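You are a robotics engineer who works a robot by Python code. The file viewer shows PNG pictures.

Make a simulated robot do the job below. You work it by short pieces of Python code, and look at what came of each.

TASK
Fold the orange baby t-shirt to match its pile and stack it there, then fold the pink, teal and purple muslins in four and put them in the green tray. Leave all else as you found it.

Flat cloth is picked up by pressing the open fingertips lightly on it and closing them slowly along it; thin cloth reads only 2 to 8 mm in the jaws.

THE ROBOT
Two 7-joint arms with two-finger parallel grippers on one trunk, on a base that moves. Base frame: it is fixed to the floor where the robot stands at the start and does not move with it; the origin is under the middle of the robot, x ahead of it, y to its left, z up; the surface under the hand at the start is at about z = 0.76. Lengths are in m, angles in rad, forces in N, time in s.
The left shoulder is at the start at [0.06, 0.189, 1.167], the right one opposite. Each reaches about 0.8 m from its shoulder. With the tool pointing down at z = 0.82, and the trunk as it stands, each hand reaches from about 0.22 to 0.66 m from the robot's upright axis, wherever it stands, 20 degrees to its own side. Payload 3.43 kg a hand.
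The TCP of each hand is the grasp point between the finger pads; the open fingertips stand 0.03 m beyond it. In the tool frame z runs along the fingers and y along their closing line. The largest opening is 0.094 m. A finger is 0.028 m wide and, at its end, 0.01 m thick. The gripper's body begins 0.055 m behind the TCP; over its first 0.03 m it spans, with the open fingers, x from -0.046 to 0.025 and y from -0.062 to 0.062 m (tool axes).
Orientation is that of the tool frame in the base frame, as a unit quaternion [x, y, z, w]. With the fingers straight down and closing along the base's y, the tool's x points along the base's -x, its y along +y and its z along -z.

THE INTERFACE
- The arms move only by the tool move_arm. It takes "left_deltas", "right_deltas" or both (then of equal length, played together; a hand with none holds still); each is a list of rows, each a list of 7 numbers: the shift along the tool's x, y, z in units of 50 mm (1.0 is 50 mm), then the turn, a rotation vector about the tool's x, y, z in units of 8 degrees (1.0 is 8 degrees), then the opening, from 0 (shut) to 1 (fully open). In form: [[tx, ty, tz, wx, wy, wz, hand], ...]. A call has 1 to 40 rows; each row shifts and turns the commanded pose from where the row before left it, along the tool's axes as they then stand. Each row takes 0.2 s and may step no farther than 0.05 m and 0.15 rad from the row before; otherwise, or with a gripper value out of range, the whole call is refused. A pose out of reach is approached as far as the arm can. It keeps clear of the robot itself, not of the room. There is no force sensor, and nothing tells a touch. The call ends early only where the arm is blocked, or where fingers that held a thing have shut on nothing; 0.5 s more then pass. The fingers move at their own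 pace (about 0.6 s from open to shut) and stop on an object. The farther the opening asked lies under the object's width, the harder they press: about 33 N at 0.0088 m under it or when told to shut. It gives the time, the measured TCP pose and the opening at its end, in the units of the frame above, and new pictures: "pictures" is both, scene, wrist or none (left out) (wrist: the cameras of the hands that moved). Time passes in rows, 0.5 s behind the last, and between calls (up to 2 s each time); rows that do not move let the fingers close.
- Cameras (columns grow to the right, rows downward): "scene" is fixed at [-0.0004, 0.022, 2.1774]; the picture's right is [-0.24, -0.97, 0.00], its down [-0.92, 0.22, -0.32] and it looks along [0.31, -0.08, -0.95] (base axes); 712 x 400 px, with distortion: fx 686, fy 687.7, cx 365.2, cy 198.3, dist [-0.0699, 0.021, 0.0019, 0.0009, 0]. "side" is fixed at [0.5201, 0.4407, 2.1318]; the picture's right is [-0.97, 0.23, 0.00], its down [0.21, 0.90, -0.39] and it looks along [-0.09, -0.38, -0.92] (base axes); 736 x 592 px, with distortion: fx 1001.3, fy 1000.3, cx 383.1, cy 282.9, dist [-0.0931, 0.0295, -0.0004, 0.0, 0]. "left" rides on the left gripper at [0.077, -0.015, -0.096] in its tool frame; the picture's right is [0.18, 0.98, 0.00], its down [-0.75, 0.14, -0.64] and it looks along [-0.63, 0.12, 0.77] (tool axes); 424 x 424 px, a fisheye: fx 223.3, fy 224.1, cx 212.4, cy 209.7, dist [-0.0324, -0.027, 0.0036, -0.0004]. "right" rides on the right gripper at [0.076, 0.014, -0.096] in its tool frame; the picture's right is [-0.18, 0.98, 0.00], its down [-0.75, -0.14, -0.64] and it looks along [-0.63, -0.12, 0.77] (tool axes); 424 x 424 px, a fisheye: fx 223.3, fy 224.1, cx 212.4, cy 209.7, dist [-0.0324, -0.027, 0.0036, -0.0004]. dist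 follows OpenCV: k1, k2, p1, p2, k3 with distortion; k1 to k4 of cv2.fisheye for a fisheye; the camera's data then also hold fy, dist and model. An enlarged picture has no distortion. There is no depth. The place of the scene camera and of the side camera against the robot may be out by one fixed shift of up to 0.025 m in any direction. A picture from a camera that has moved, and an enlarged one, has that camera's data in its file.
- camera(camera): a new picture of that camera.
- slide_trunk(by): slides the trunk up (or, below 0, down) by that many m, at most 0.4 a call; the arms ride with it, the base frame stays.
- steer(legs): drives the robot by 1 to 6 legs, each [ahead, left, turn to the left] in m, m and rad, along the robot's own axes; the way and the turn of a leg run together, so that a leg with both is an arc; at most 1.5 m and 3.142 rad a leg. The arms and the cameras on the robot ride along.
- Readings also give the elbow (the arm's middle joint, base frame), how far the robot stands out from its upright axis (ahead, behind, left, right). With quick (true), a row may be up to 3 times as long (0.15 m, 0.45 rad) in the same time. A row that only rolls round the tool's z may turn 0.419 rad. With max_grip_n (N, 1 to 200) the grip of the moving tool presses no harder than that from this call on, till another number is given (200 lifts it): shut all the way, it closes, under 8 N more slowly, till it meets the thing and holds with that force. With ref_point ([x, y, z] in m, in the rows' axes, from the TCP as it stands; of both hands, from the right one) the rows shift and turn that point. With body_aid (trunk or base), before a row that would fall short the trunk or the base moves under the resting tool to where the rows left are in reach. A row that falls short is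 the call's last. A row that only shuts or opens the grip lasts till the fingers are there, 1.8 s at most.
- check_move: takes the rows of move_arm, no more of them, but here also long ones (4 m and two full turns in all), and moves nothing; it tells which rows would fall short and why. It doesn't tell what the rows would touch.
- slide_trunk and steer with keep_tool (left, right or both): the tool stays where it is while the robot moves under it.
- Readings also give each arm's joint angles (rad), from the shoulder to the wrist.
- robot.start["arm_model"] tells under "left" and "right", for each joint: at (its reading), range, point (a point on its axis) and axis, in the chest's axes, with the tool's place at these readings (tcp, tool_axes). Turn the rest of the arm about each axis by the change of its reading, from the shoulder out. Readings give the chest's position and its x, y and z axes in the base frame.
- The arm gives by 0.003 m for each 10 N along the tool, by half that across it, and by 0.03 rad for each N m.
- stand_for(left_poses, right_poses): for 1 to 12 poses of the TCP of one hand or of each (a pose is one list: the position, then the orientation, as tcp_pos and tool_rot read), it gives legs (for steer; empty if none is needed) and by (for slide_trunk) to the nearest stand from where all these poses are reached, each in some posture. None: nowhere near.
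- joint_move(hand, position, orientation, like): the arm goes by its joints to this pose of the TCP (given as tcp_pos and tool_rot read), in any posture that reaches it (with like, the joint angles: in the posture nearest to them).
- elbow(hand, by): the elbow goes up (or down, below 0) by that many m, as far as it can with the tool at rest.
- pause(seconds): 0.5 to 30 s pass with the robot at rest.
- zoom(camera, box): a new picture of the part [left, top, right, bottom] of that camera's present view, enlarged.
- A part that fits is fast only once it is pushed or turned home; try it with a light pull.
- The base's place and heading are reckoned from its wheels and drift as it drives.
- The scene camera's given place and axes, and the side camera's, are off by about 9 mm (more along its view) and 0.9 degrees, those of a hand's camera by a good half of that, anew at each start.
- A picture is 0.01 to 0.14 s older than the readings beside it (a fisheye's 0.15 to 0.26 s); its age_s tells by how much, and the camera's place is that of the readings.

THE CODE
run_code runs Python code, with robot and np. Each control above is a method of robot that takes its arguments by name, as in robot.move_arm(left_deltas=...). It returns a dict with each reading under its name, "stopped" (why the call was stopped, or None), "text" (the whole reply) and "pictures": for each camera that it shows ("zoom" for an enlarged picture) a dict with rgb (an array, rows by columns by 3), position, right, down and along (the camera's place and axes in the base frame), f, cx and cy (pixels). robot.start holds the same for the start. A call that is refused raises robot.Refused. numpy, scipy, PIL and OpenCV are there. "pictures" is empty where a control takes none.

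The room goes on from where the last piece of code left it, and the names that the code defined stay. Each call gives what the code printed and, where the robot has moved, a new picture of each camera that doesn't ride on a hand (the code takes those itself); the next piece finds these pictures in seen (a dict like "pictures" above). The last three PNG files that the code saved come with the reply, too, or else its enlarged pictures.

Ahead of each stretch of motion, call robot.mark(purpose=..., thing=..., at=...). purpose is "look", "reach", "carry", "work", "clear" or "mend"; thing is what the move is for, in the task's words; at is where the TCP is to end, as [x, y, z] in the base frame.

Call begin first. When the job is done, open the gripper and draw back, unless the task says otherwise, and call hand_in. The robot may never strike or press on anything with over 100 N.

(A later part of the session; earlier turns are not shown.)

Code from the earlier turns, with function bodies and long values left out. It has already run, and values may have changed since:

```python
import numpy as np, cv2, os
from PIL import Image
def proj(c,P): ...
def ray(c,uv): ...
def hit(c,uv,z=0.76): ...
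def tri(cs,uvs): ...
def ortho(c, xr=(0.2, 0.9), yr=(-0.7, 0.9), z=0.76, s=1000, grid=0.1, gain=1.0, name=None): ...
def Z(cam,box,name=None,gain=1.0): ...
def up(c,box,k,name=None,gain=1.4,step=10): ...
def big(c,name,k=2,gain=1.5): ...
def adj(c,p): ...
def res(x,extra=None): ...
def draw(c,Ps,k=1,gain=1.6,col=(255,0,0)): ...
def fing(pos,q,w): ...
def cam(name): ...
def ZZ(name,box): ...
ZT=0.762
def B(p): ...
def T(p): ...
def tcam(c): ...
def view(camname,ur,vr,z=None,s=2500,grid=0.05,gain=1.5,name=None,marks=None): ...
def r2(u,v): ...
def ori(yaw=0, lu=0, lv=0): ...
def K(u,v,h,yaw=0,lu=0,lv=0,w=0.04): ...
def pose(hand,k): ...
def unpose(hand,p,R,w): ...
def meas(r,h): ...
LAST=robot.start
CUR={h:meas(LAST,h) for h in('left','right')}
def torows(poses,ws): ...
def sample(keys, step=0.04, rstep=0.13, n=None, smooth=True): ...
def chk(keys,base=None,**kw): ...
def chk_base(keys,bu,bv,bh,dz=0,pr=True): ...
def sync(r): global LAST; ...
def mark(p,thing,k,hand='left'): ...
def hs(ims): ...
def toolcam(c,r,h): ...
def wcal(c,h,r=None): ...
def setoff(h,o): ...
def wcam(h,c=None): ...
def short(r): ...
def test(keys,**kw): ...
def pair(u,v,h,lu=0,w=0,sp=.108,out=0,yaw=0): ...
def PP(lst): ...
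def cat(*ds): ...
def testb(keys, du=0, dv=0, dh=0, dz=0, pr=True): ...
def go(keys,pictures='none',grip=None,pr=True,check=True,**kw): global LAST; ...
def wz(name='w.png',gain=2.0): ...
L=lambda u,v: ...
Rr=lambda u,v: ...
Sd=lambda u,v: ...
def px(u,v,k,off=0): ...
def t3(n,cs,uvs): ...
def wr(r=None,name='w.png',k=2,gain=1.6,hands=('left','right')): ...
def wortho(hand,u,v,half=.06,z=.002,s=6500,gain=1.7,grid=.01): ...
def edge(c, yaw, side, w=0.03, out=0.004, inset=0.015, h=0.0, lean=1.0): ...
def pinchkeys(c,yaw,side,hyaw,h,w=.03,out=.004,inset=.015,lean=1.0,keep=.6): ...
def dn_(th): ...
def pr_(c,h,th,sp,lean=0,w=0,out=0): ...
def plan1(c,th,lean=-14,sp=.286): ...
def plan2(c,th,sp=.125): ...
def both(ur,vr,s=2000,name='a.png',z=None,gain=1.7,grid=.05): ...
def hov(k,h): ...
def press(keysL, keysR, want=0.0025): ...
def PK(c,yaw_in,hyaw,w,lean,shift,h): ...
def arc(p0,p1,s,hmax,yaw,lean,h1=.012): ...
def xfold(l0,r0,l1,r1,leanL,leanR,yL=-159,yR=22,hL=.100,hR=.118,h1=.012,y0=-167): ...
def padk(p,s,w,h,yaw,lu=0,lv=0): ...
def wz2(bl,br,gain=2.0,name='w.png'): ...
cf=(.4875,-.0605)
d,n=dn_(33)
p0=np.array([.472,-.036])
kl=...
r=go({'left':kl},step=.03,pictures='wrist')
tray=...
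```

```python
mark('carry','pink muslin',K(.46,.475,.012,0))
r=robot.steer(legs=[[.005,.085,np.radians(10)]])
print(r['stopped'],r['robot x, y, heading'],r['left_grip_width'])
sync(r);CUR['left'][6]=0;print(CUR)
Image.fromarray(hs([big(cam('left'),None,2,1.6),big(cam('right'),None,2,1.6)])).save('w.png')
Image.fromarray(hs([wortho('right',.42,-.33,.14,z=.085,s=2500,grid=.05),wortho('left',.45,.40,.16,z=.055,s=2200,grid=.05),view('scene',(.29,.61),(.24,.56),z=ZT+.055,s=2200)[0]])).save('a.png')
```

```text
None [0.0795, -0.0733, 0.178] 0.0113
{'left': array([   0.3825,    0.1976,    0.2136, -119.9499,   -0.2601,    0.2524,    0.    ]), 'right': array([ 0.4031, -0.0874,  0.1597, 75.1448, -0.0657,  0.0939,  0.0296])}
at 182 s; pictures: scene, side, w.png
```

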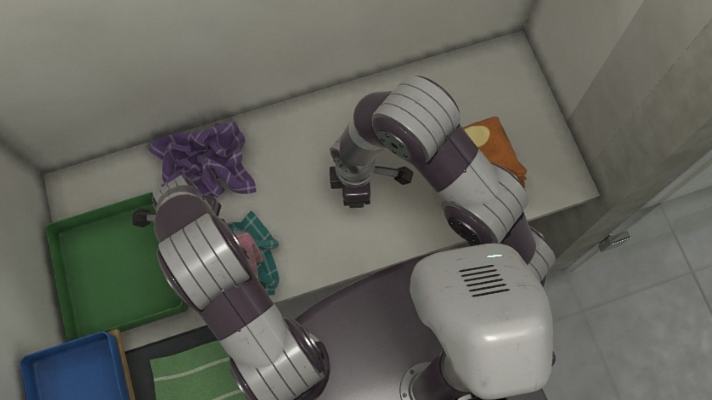

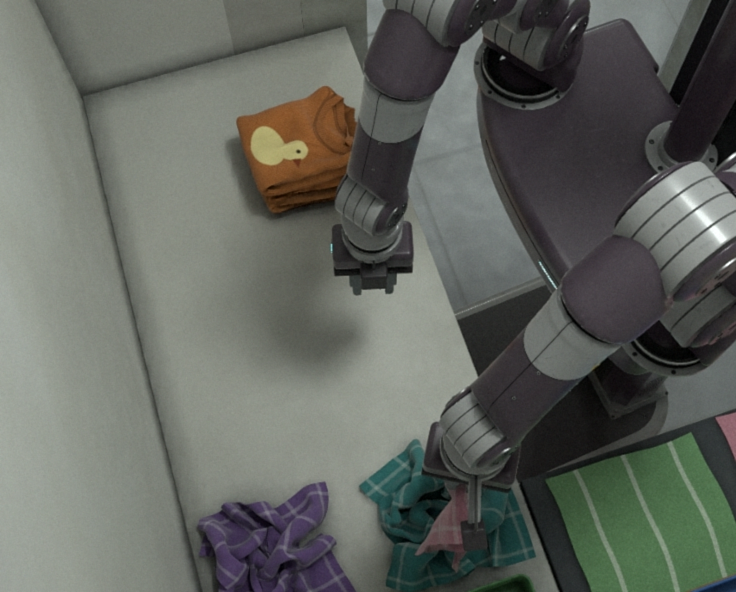

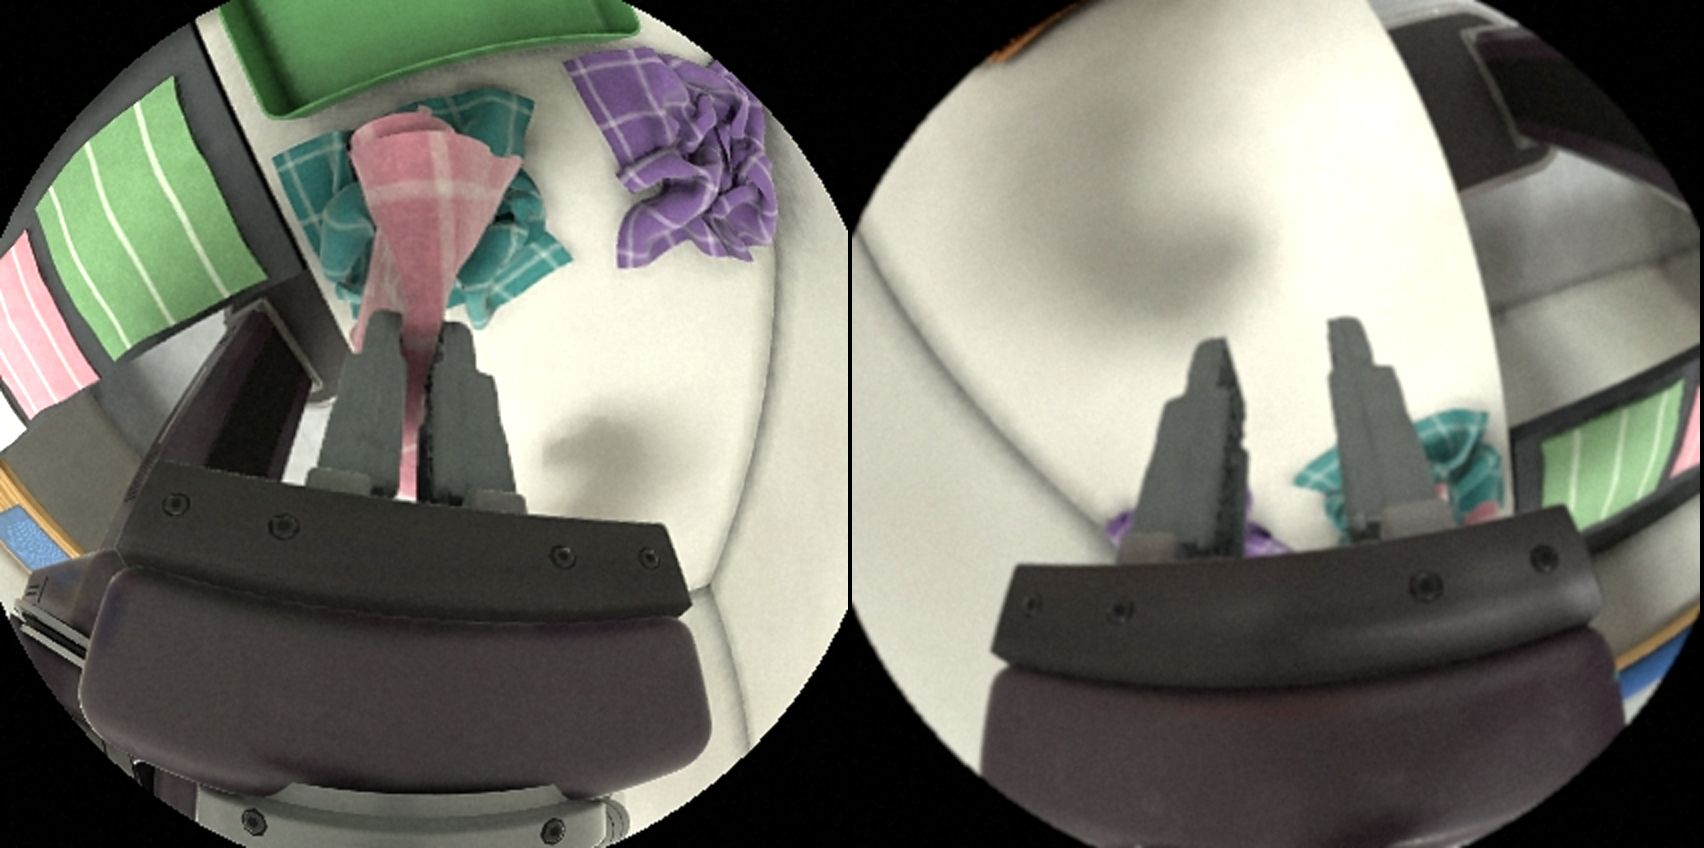

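```python
a=wortho('left',.47,.26,.10,z=.002,s=3500,grid=.02);b=view('side',(.37,.57),(.16,.36),z=ZT+.002,s=3500,grid=.02)[0]
Image.fromarray(hs([a,b])).save('c.png')
Image.fromarray(hs([big(Z('left',[100,10,300,210]),None,2,1.6),big(Z('side',[380,430,560,592]),None,1.2,2.2)])).save('d.png')
```

```text
at 182 s; pictures: c.png, d.png
```

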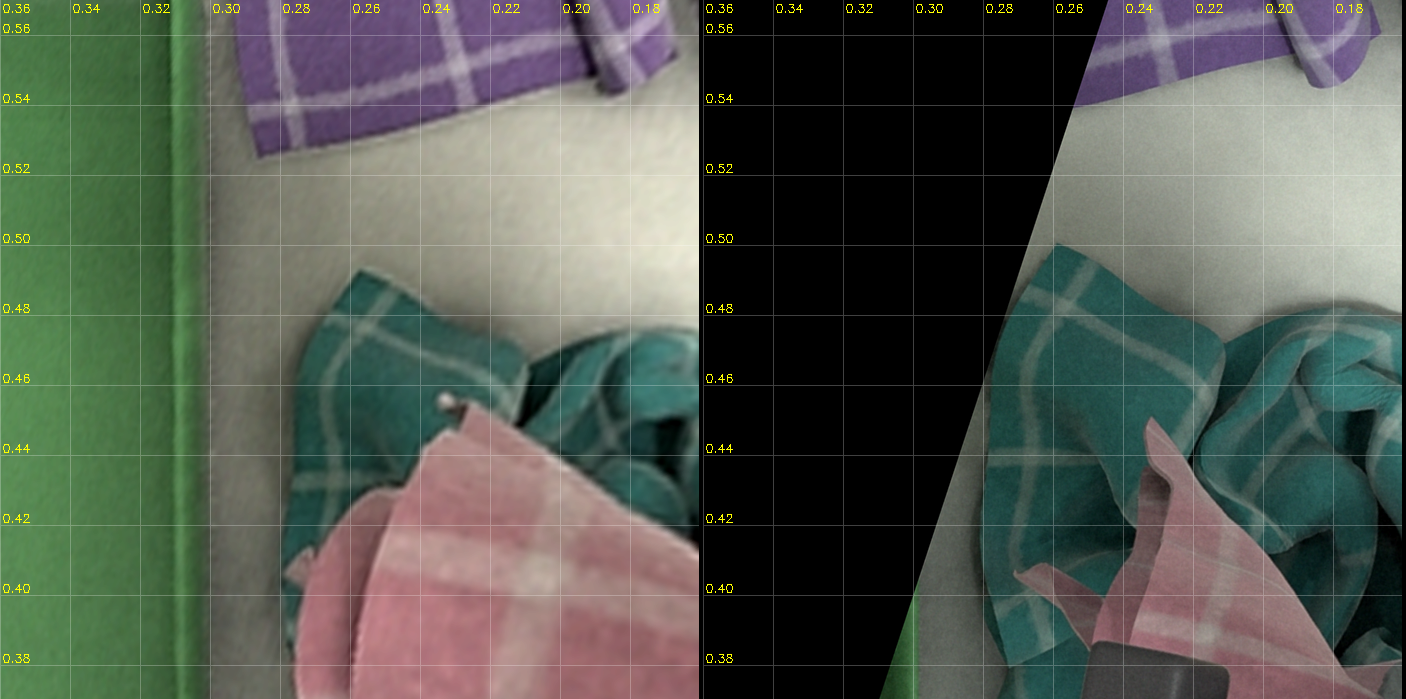

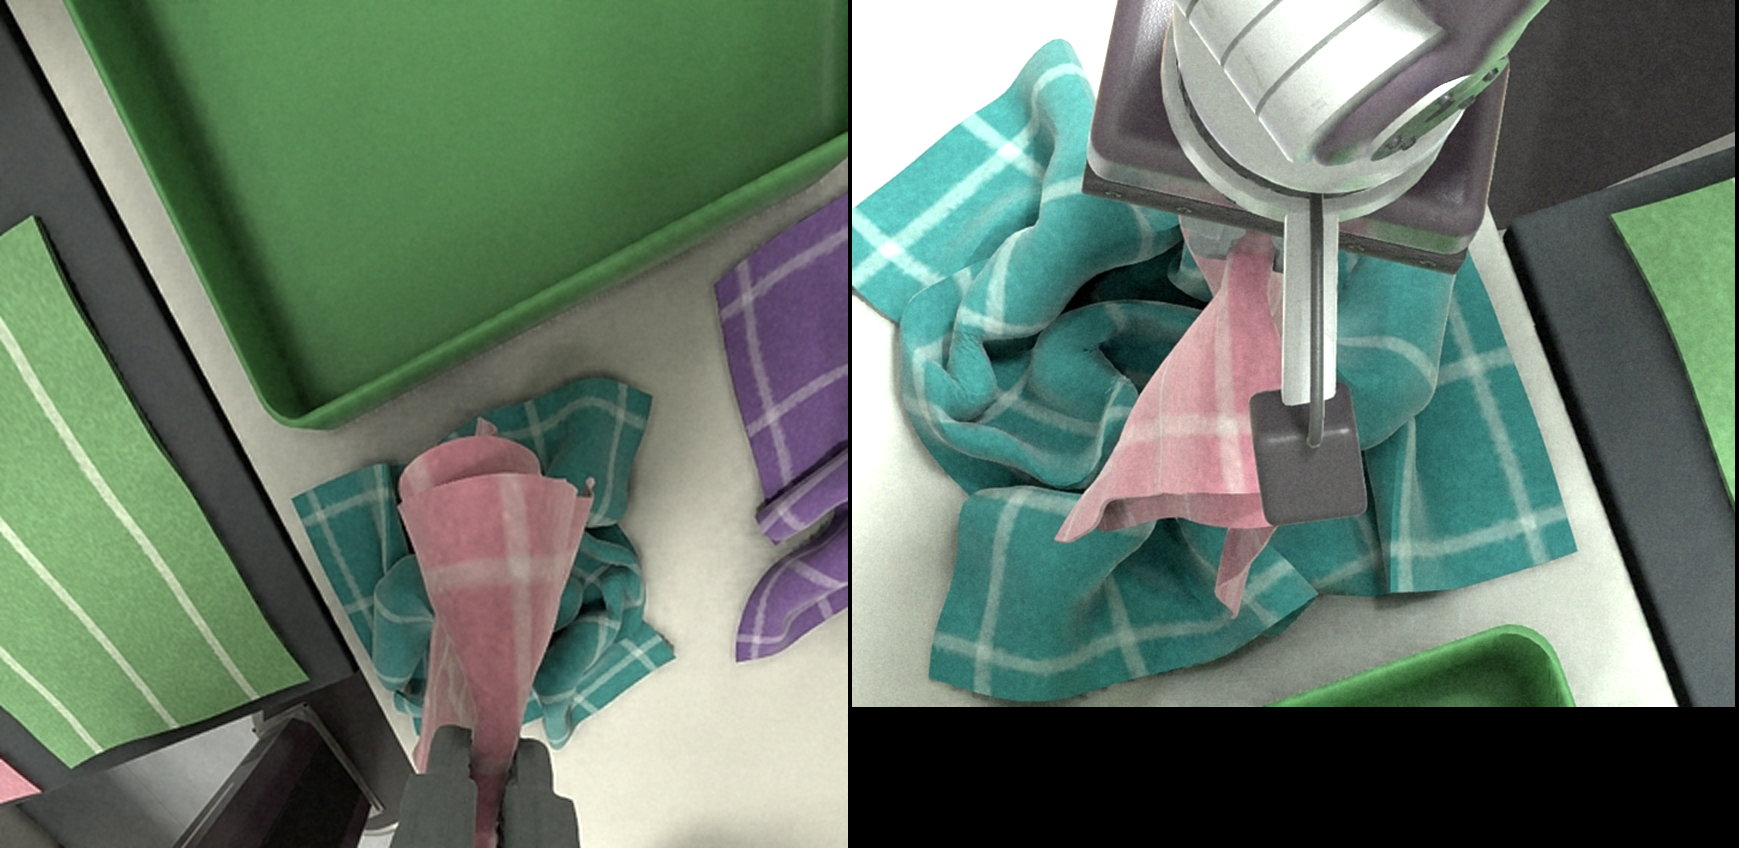

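```python
k1=[K(.42,.20,.214,-70,0,0,0),K(.45,.22,.208,-15,0,0,0),K(.453,.24,.20,0,0,0,0)]
k2=[K(.453,.275,.178,0,0,-2,0),K(.453,.37,.14,0,0,-8,0),K(.453,.43,.08,0,0,-12,0),K(.453,.475,.018,0,0,-15,0)]
print(test({'left':k1+k2}))
r=go({'left':k1},rstep=.14,pictures='wrist')
Image.fromarray(hs([big(cam('left'),None,2,1.6),big(Z('side',[340,430,540,592]),None,1.2,2.2)])).save('d.png')
```

```text
True
left 16 rows; meas [ 0.4539  0.239   0.2003 -0.0417  0.1092 -0.1197  0.0031] err mm [ 0.9 -1.   0.3]
at 187 s; pictures: scene, side, d.png
```

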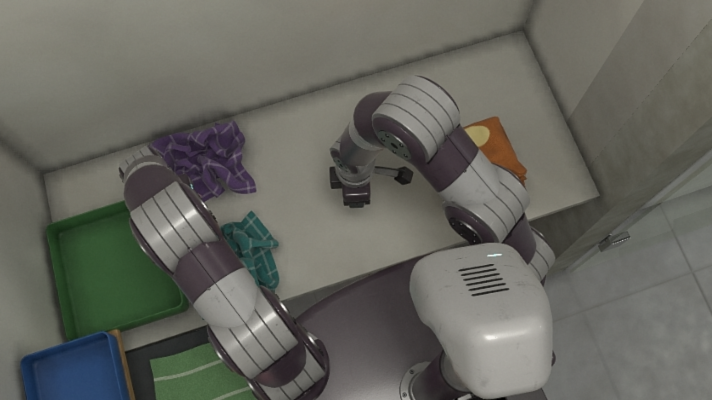

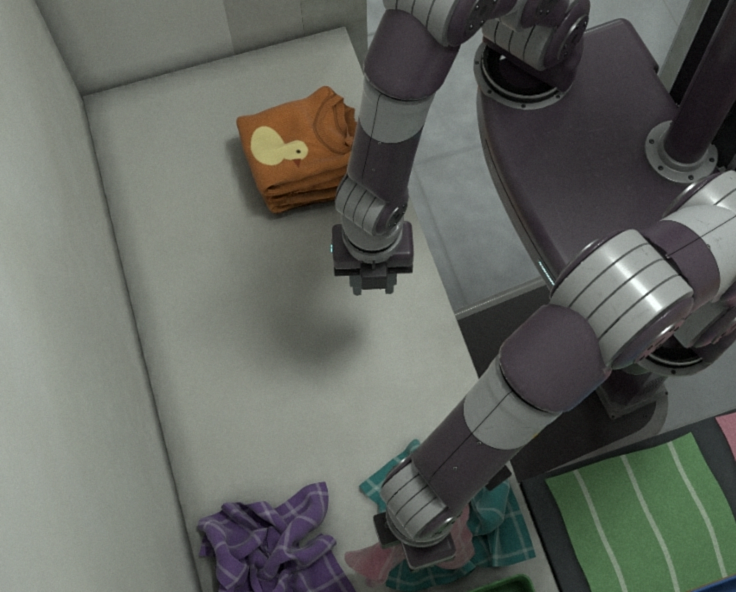

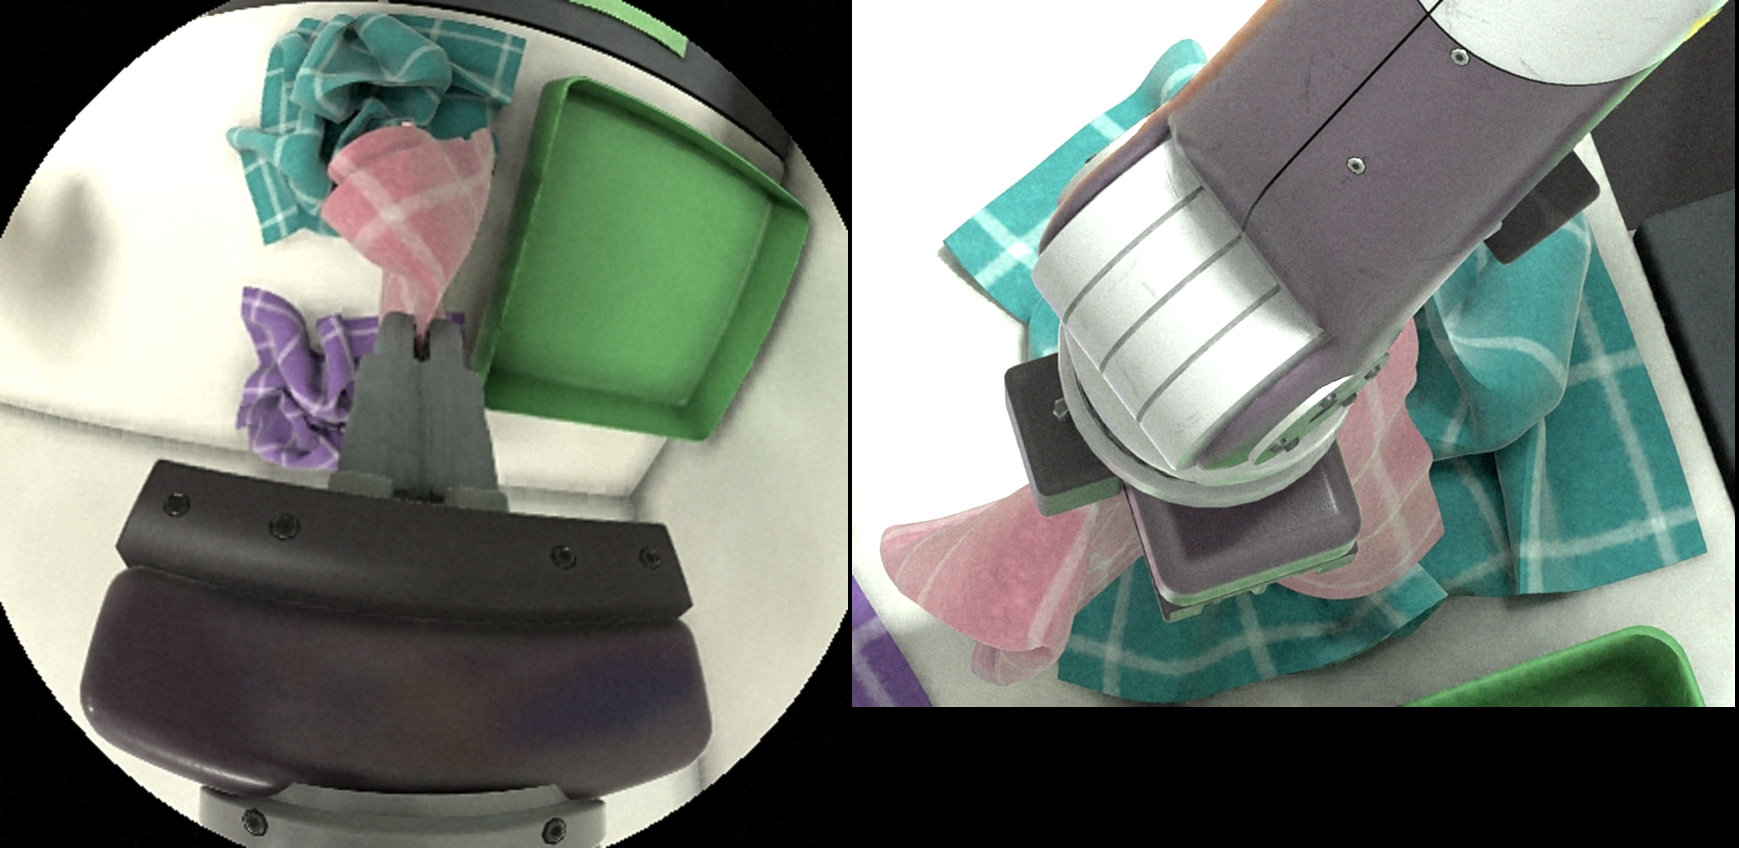

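```python
Image.fromarray(hs([big(Z('left',[140,45,280,195]),None,2,1.6),big(Z('right',[300,190,424,300]),None,2,2.0)])).save('w.png')
Image.fromarray(hs([big(Z('side',[335,485,490,592]),None,1.3,2.4),big(Z('scene',[110,140,290,320]),None,1.3,1.8)])).save('d.png')
print(robot.camera(camera='left')['left_grip_width'] if 'left_grip_width' in robot.camera(camera='left') else '')
```

```text
at 188 s; pictures: w.png, d.png
```

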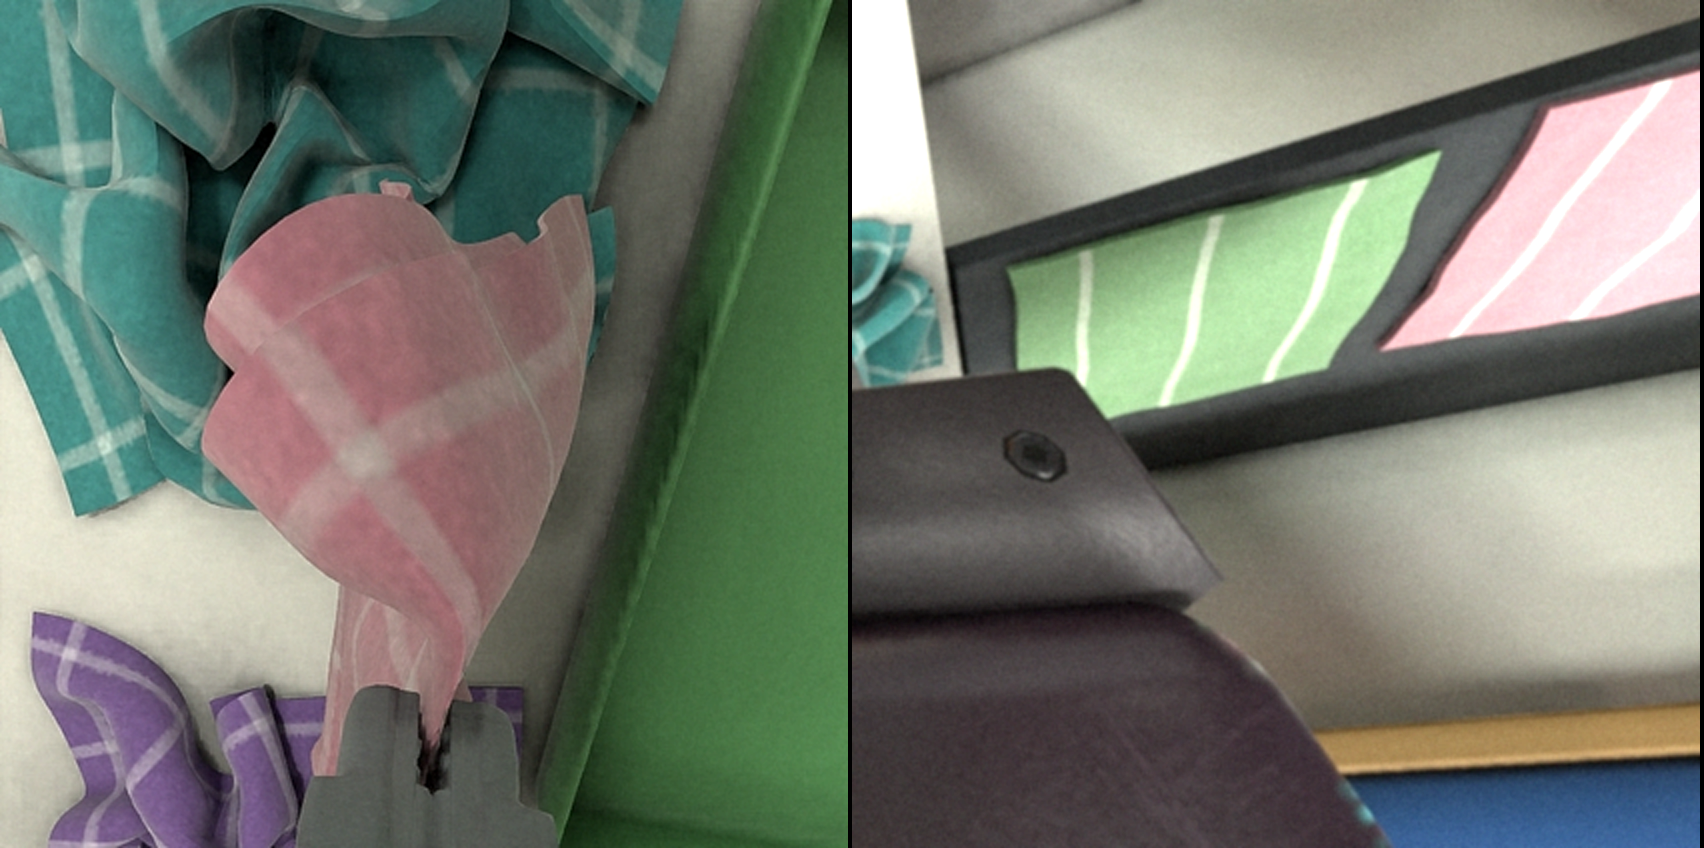

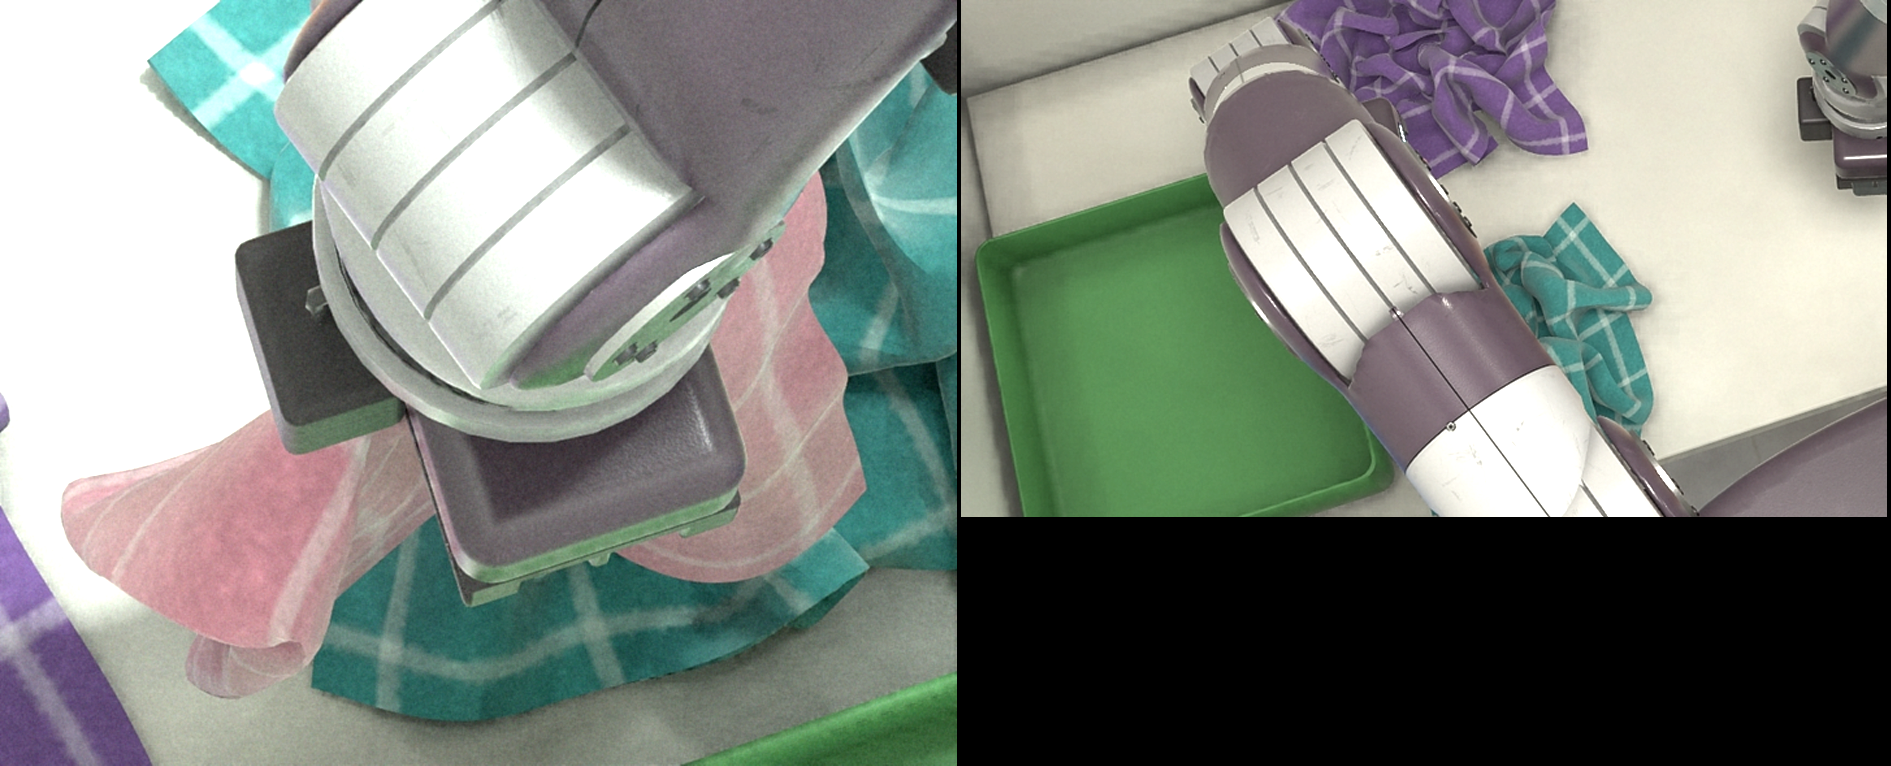

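```python
mark('carry','pink muslin',k2[-1])
r=go({'left':k2[:3]+[K(.453,.455,.05,0,0,-14,0)]},step=.025,pictures='wrist')
print(r['left_grip_width'])
Image.fromarray(hs([big(cam('left'),None,2,1.6),big(Z('left',[90,70,290,270]),None,2,1.6)])).save('w.png')
Image.fromarray(big(Z('scene',[30,160,250,350]),None,1.6,1.8)).save('d.png')
```

```text
left 12 rows; meas [  0.4522   0.4539   0.0508  -0.0001   0.1624 -14.1577   0.0031] err mm [-0.8 -1.1  0.8]
0.0031
at 191 s; pictures: scene, side, w.png, d.png
```

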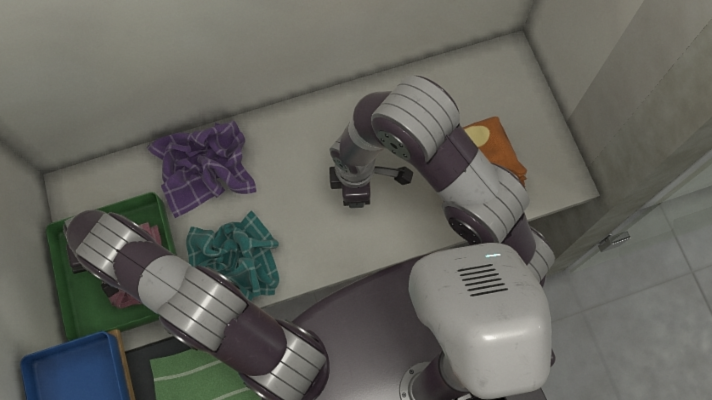

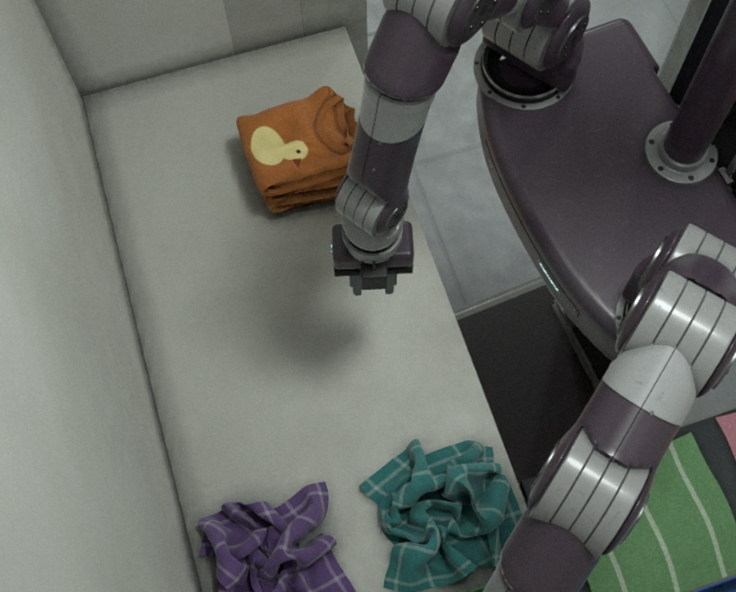

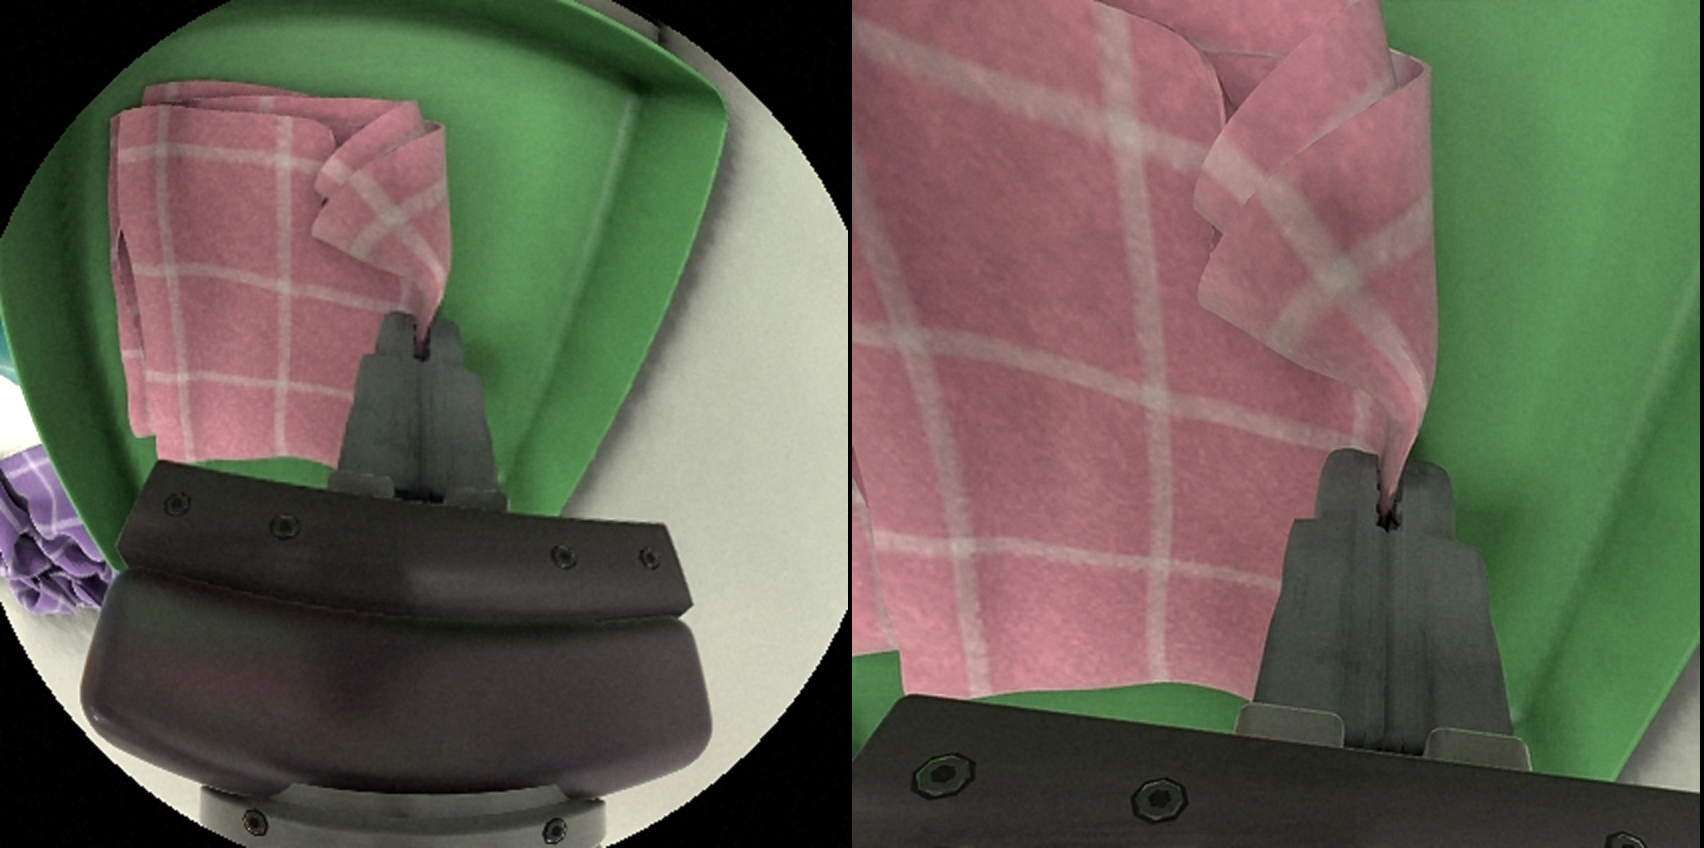

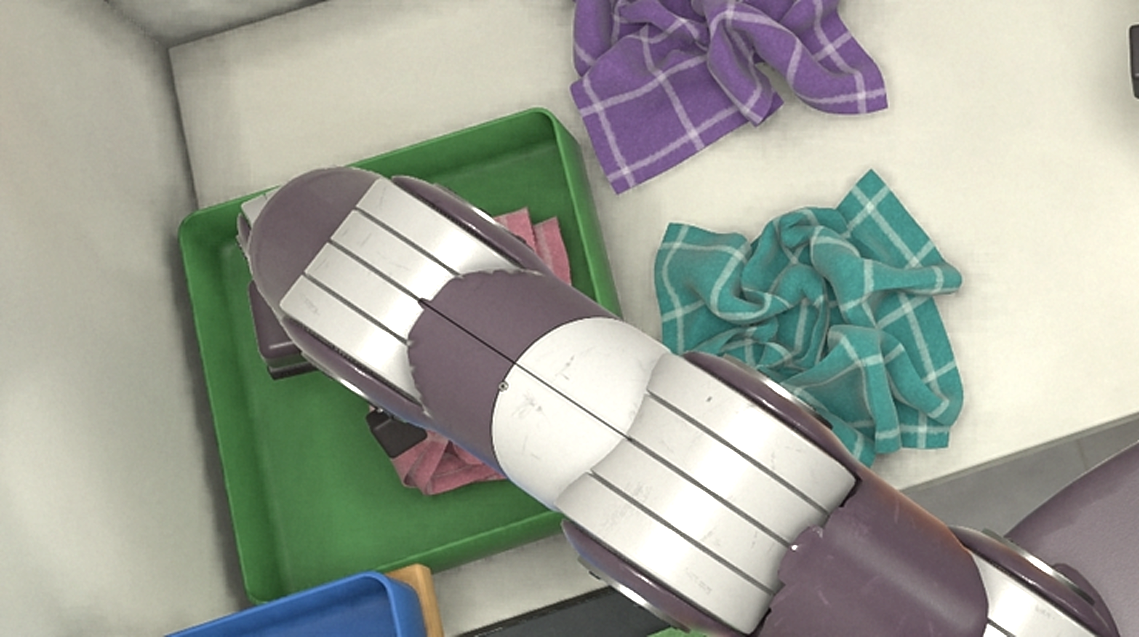

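```python
c=wcam('left');Image.fromarray(hs([ortho(c,(.31,.61),(.28,.58),ZT+.005,2600,.02,1.7),view('scene',(.31,.61),(.28,.58),z=ZT+.005,s=2600,grid=.02)[0]])).save('a.png')
```

```text
at 191 s; pictures: a.png
```

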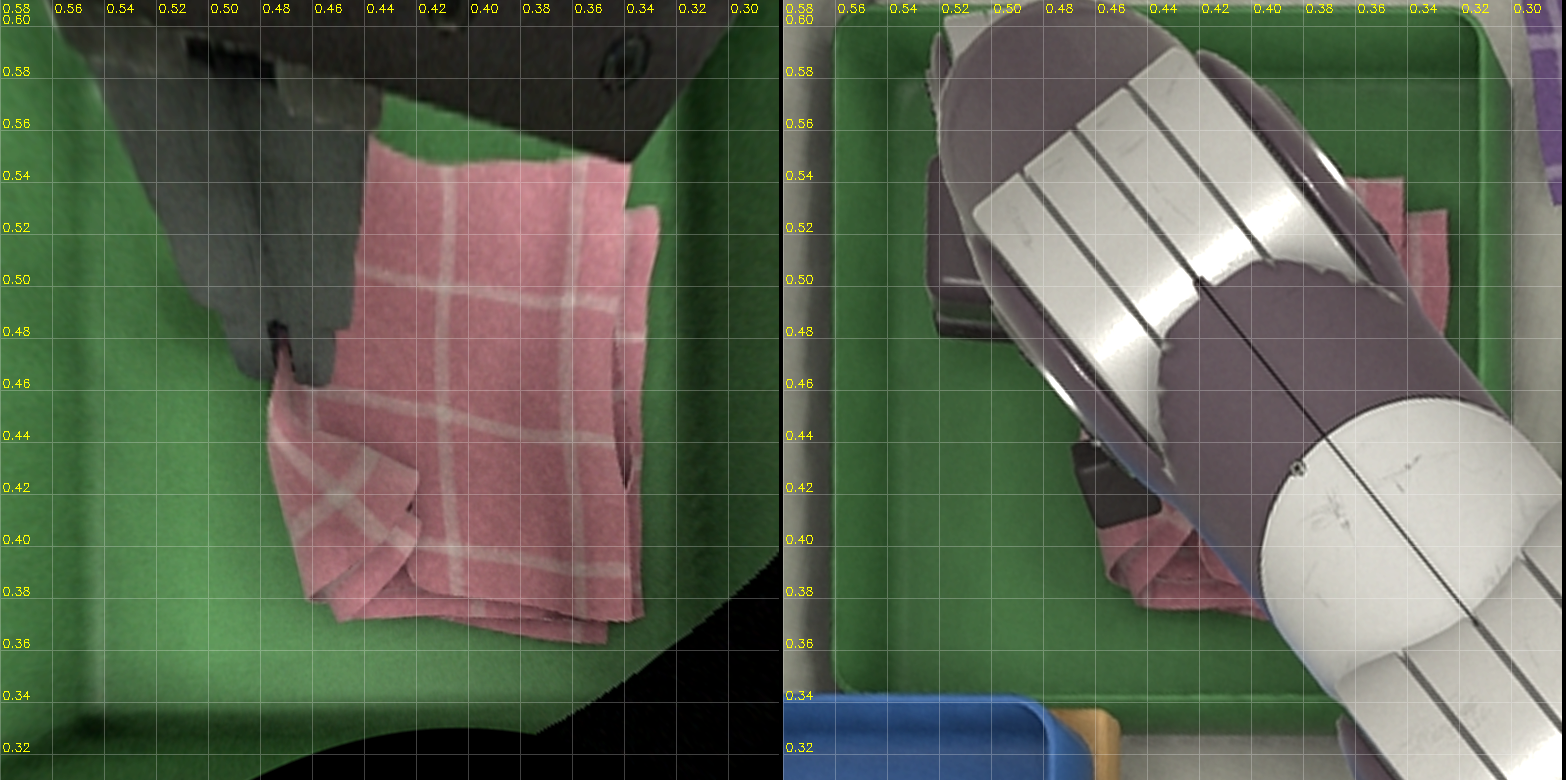

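```python
ks={'left':[K(.453,.468,.03,-8,0,-8,0),K(.453,.474,.016,-15,0,-5,0)]}
r=go(ks,step=.015,pictures='wrist')
Image.fromarray(hs([big(cam('left'),None,2,1.6),big(Z('left',[90,50,310,270]),None,2,1.6)])).save('w.png')
```

```text
left 4 rows; meas [  0.4534   0.4734   0.0198 -15.1941  -0.3695  -5.292    0.0035] err mm [ 0.4 -0.6  3.8]
at 192 s; pictures: scene, side, w.png
```

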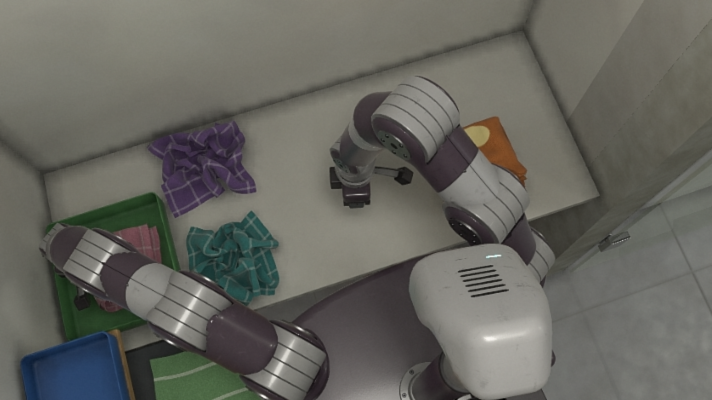

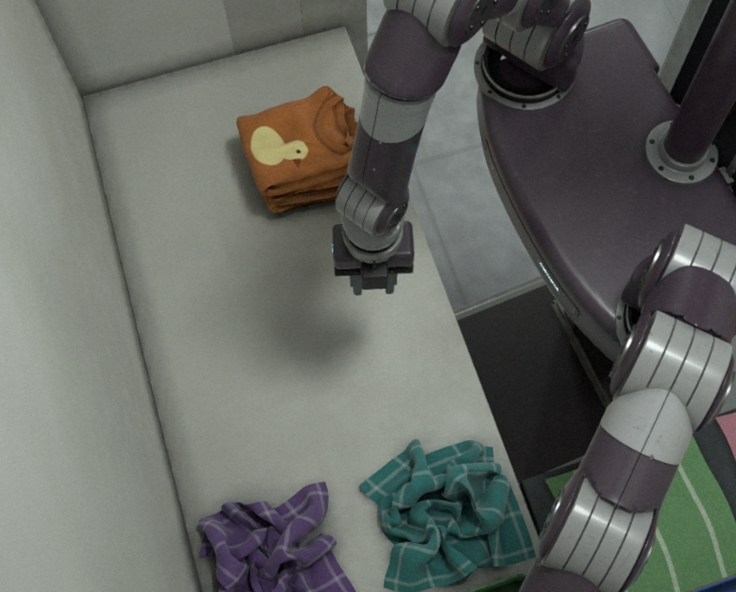

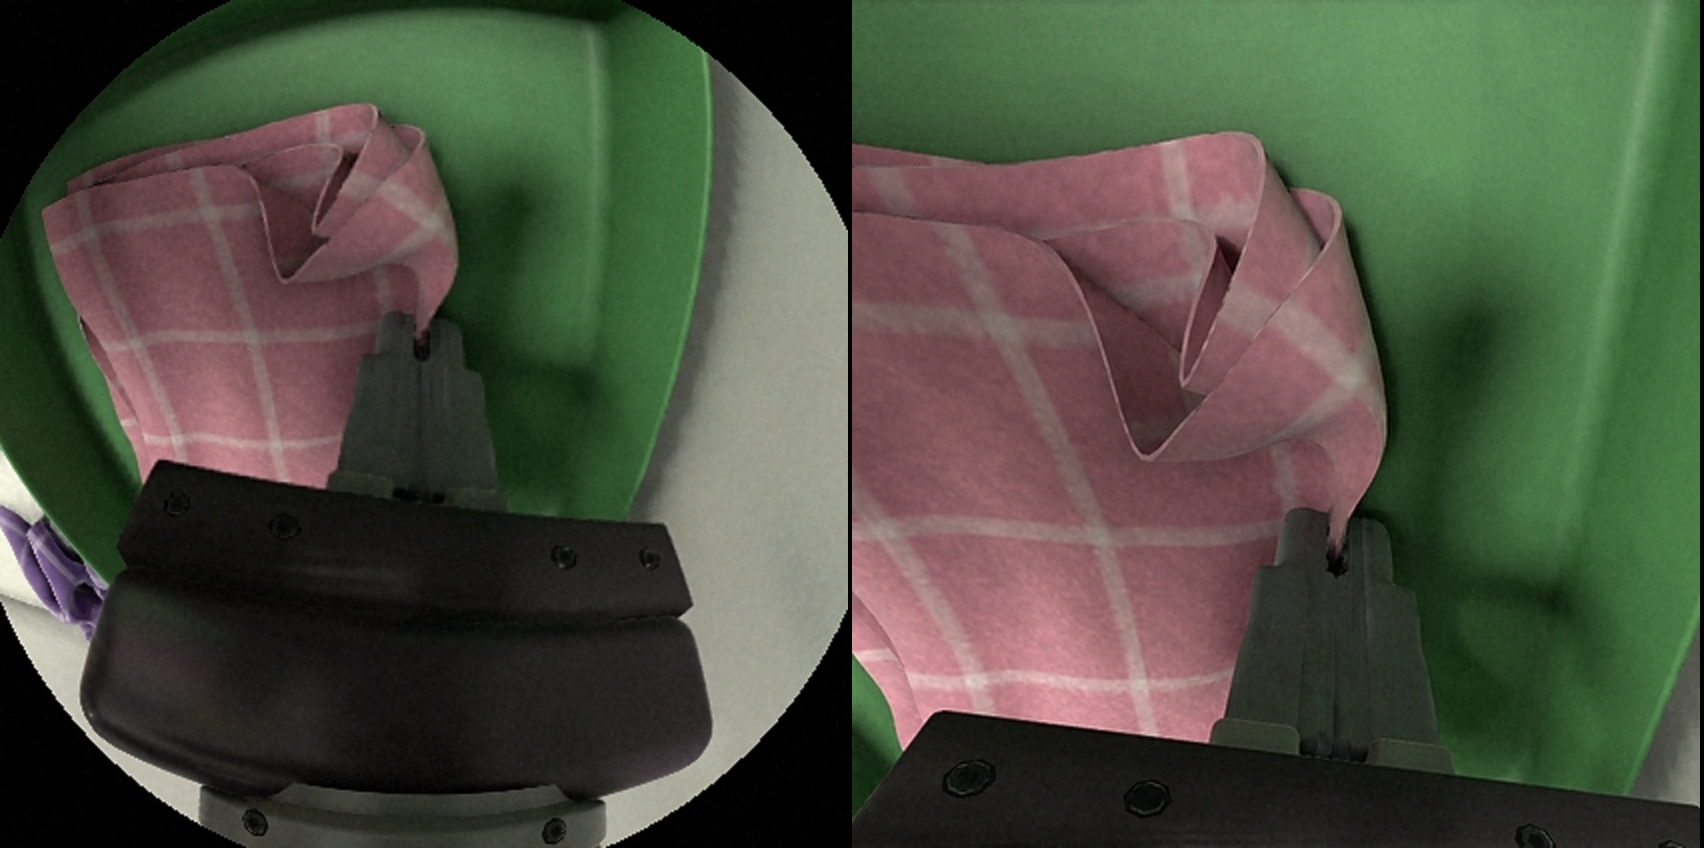

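```python
print(LAST['text'])
print('elbow',T(LAST['left_elbow']))
am=robot.start['arm_model']['left'];print(am.keys() if hasattr(am,'keys') else am)
print(am)
Image.fromarray(big(Z('scene',[0,190,240,400]),None,1.6,1.8)).save('d.png')
Image.fromarray(hs([big(cam('right'),None,2,1.6),big(Z('left',[170,130,270,230]),None,2,2.2)])).save('w.png')
```

```text
t: 192.0
left_tcp_pos: [0.4139, 0.5072, 0.8107]
left_tool_rot: [0.087, 0.995, 0.046, -0.005]
left_grip_width: 0.0035
left_joint angles: [0.686, 1.035, 0.503, 1.005, -0.12, 0.532, -0.935]
left_elbow: [0.2959, 0.349, 1.22]
right_tcp_pos: [0.4124, -0.0561, 0.9496]
right_tool_rot: [-0.645, 0.764, -0.001, 0.001]
right_grip_width: 0.0296
right_joint angles: [-0.494, 0.497, 0.194, 2.19, -0.002, 0.258, -0.726]
right_elbow: [0.331, -0.1219, 1.408]
left joints allow a turn about the tool's z of: [2.094, -3.84]
trunk travel left (down, up): [-0.739, 0.251]
robot x, y, heading: [0.0795, -0.0735, 0.178]
stands out: [0.49, 0.26, 0.56, 0.28]
chest position: [0.0798, -0.072, 1.1676]
chest axes: [[0.9839, 0.1789, -0.001], [-0.1789, 0.9839, -0.0012], [0.0008, 0.0013, 1.0]]
elbow [0.3263 0.3207 1.22  ]
dict_keys(['at', 'range', 'point', 'axis', 'slides', 'tcp', 'tool_axes'])
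{'at': [-0.33406, 0.26808, 0.51662, 2.06176, 0.00471, 0.3002, 0.33824], 'range': [[-2.25147, 2.25147], [-0.31416, 2.70526], [-0.45379, 1.65806], [0.03491, 2.56563], [-2.86234, 2.86234], [-2.00713, 0.95993], [-3.00197, 3.00197]], 'point': [[0.0586, 0.1894, -0.0996], [0.0585, 0.1894, 0.0004], [0.098, 0.1757, 0.1535], [0.2271, 0.1309, 0.2415], [0.2823, 0.1118, 0.1689], [0.3331, 0.0941, -0.007], [0.3328, 0.0941, -0.077]], 'axis': [[-0.0013, 0.0005, 1.0], [0.3279, 0.9447, -0.0001], [0.3279, 0.9447, -0.0001], [0.3279, 0.9447, -0.0001], [-0.276, 0.0959, 0.9563], [0.3236, 0.9462, -0.0015], [0.0039, 0.0002, 1.0]], 'slides': [False, False, False, False, False, False, False], 'tcp': [0.3323, 0.0941, -0.212], 'tool_axes': [[-1.0, -0.0087, 0.0039], [-0.0087, 1.0, -0.0002], [-0.0039, -0.0002, -1.0]]}
at 192 s; pictures: d.png, w.png
```

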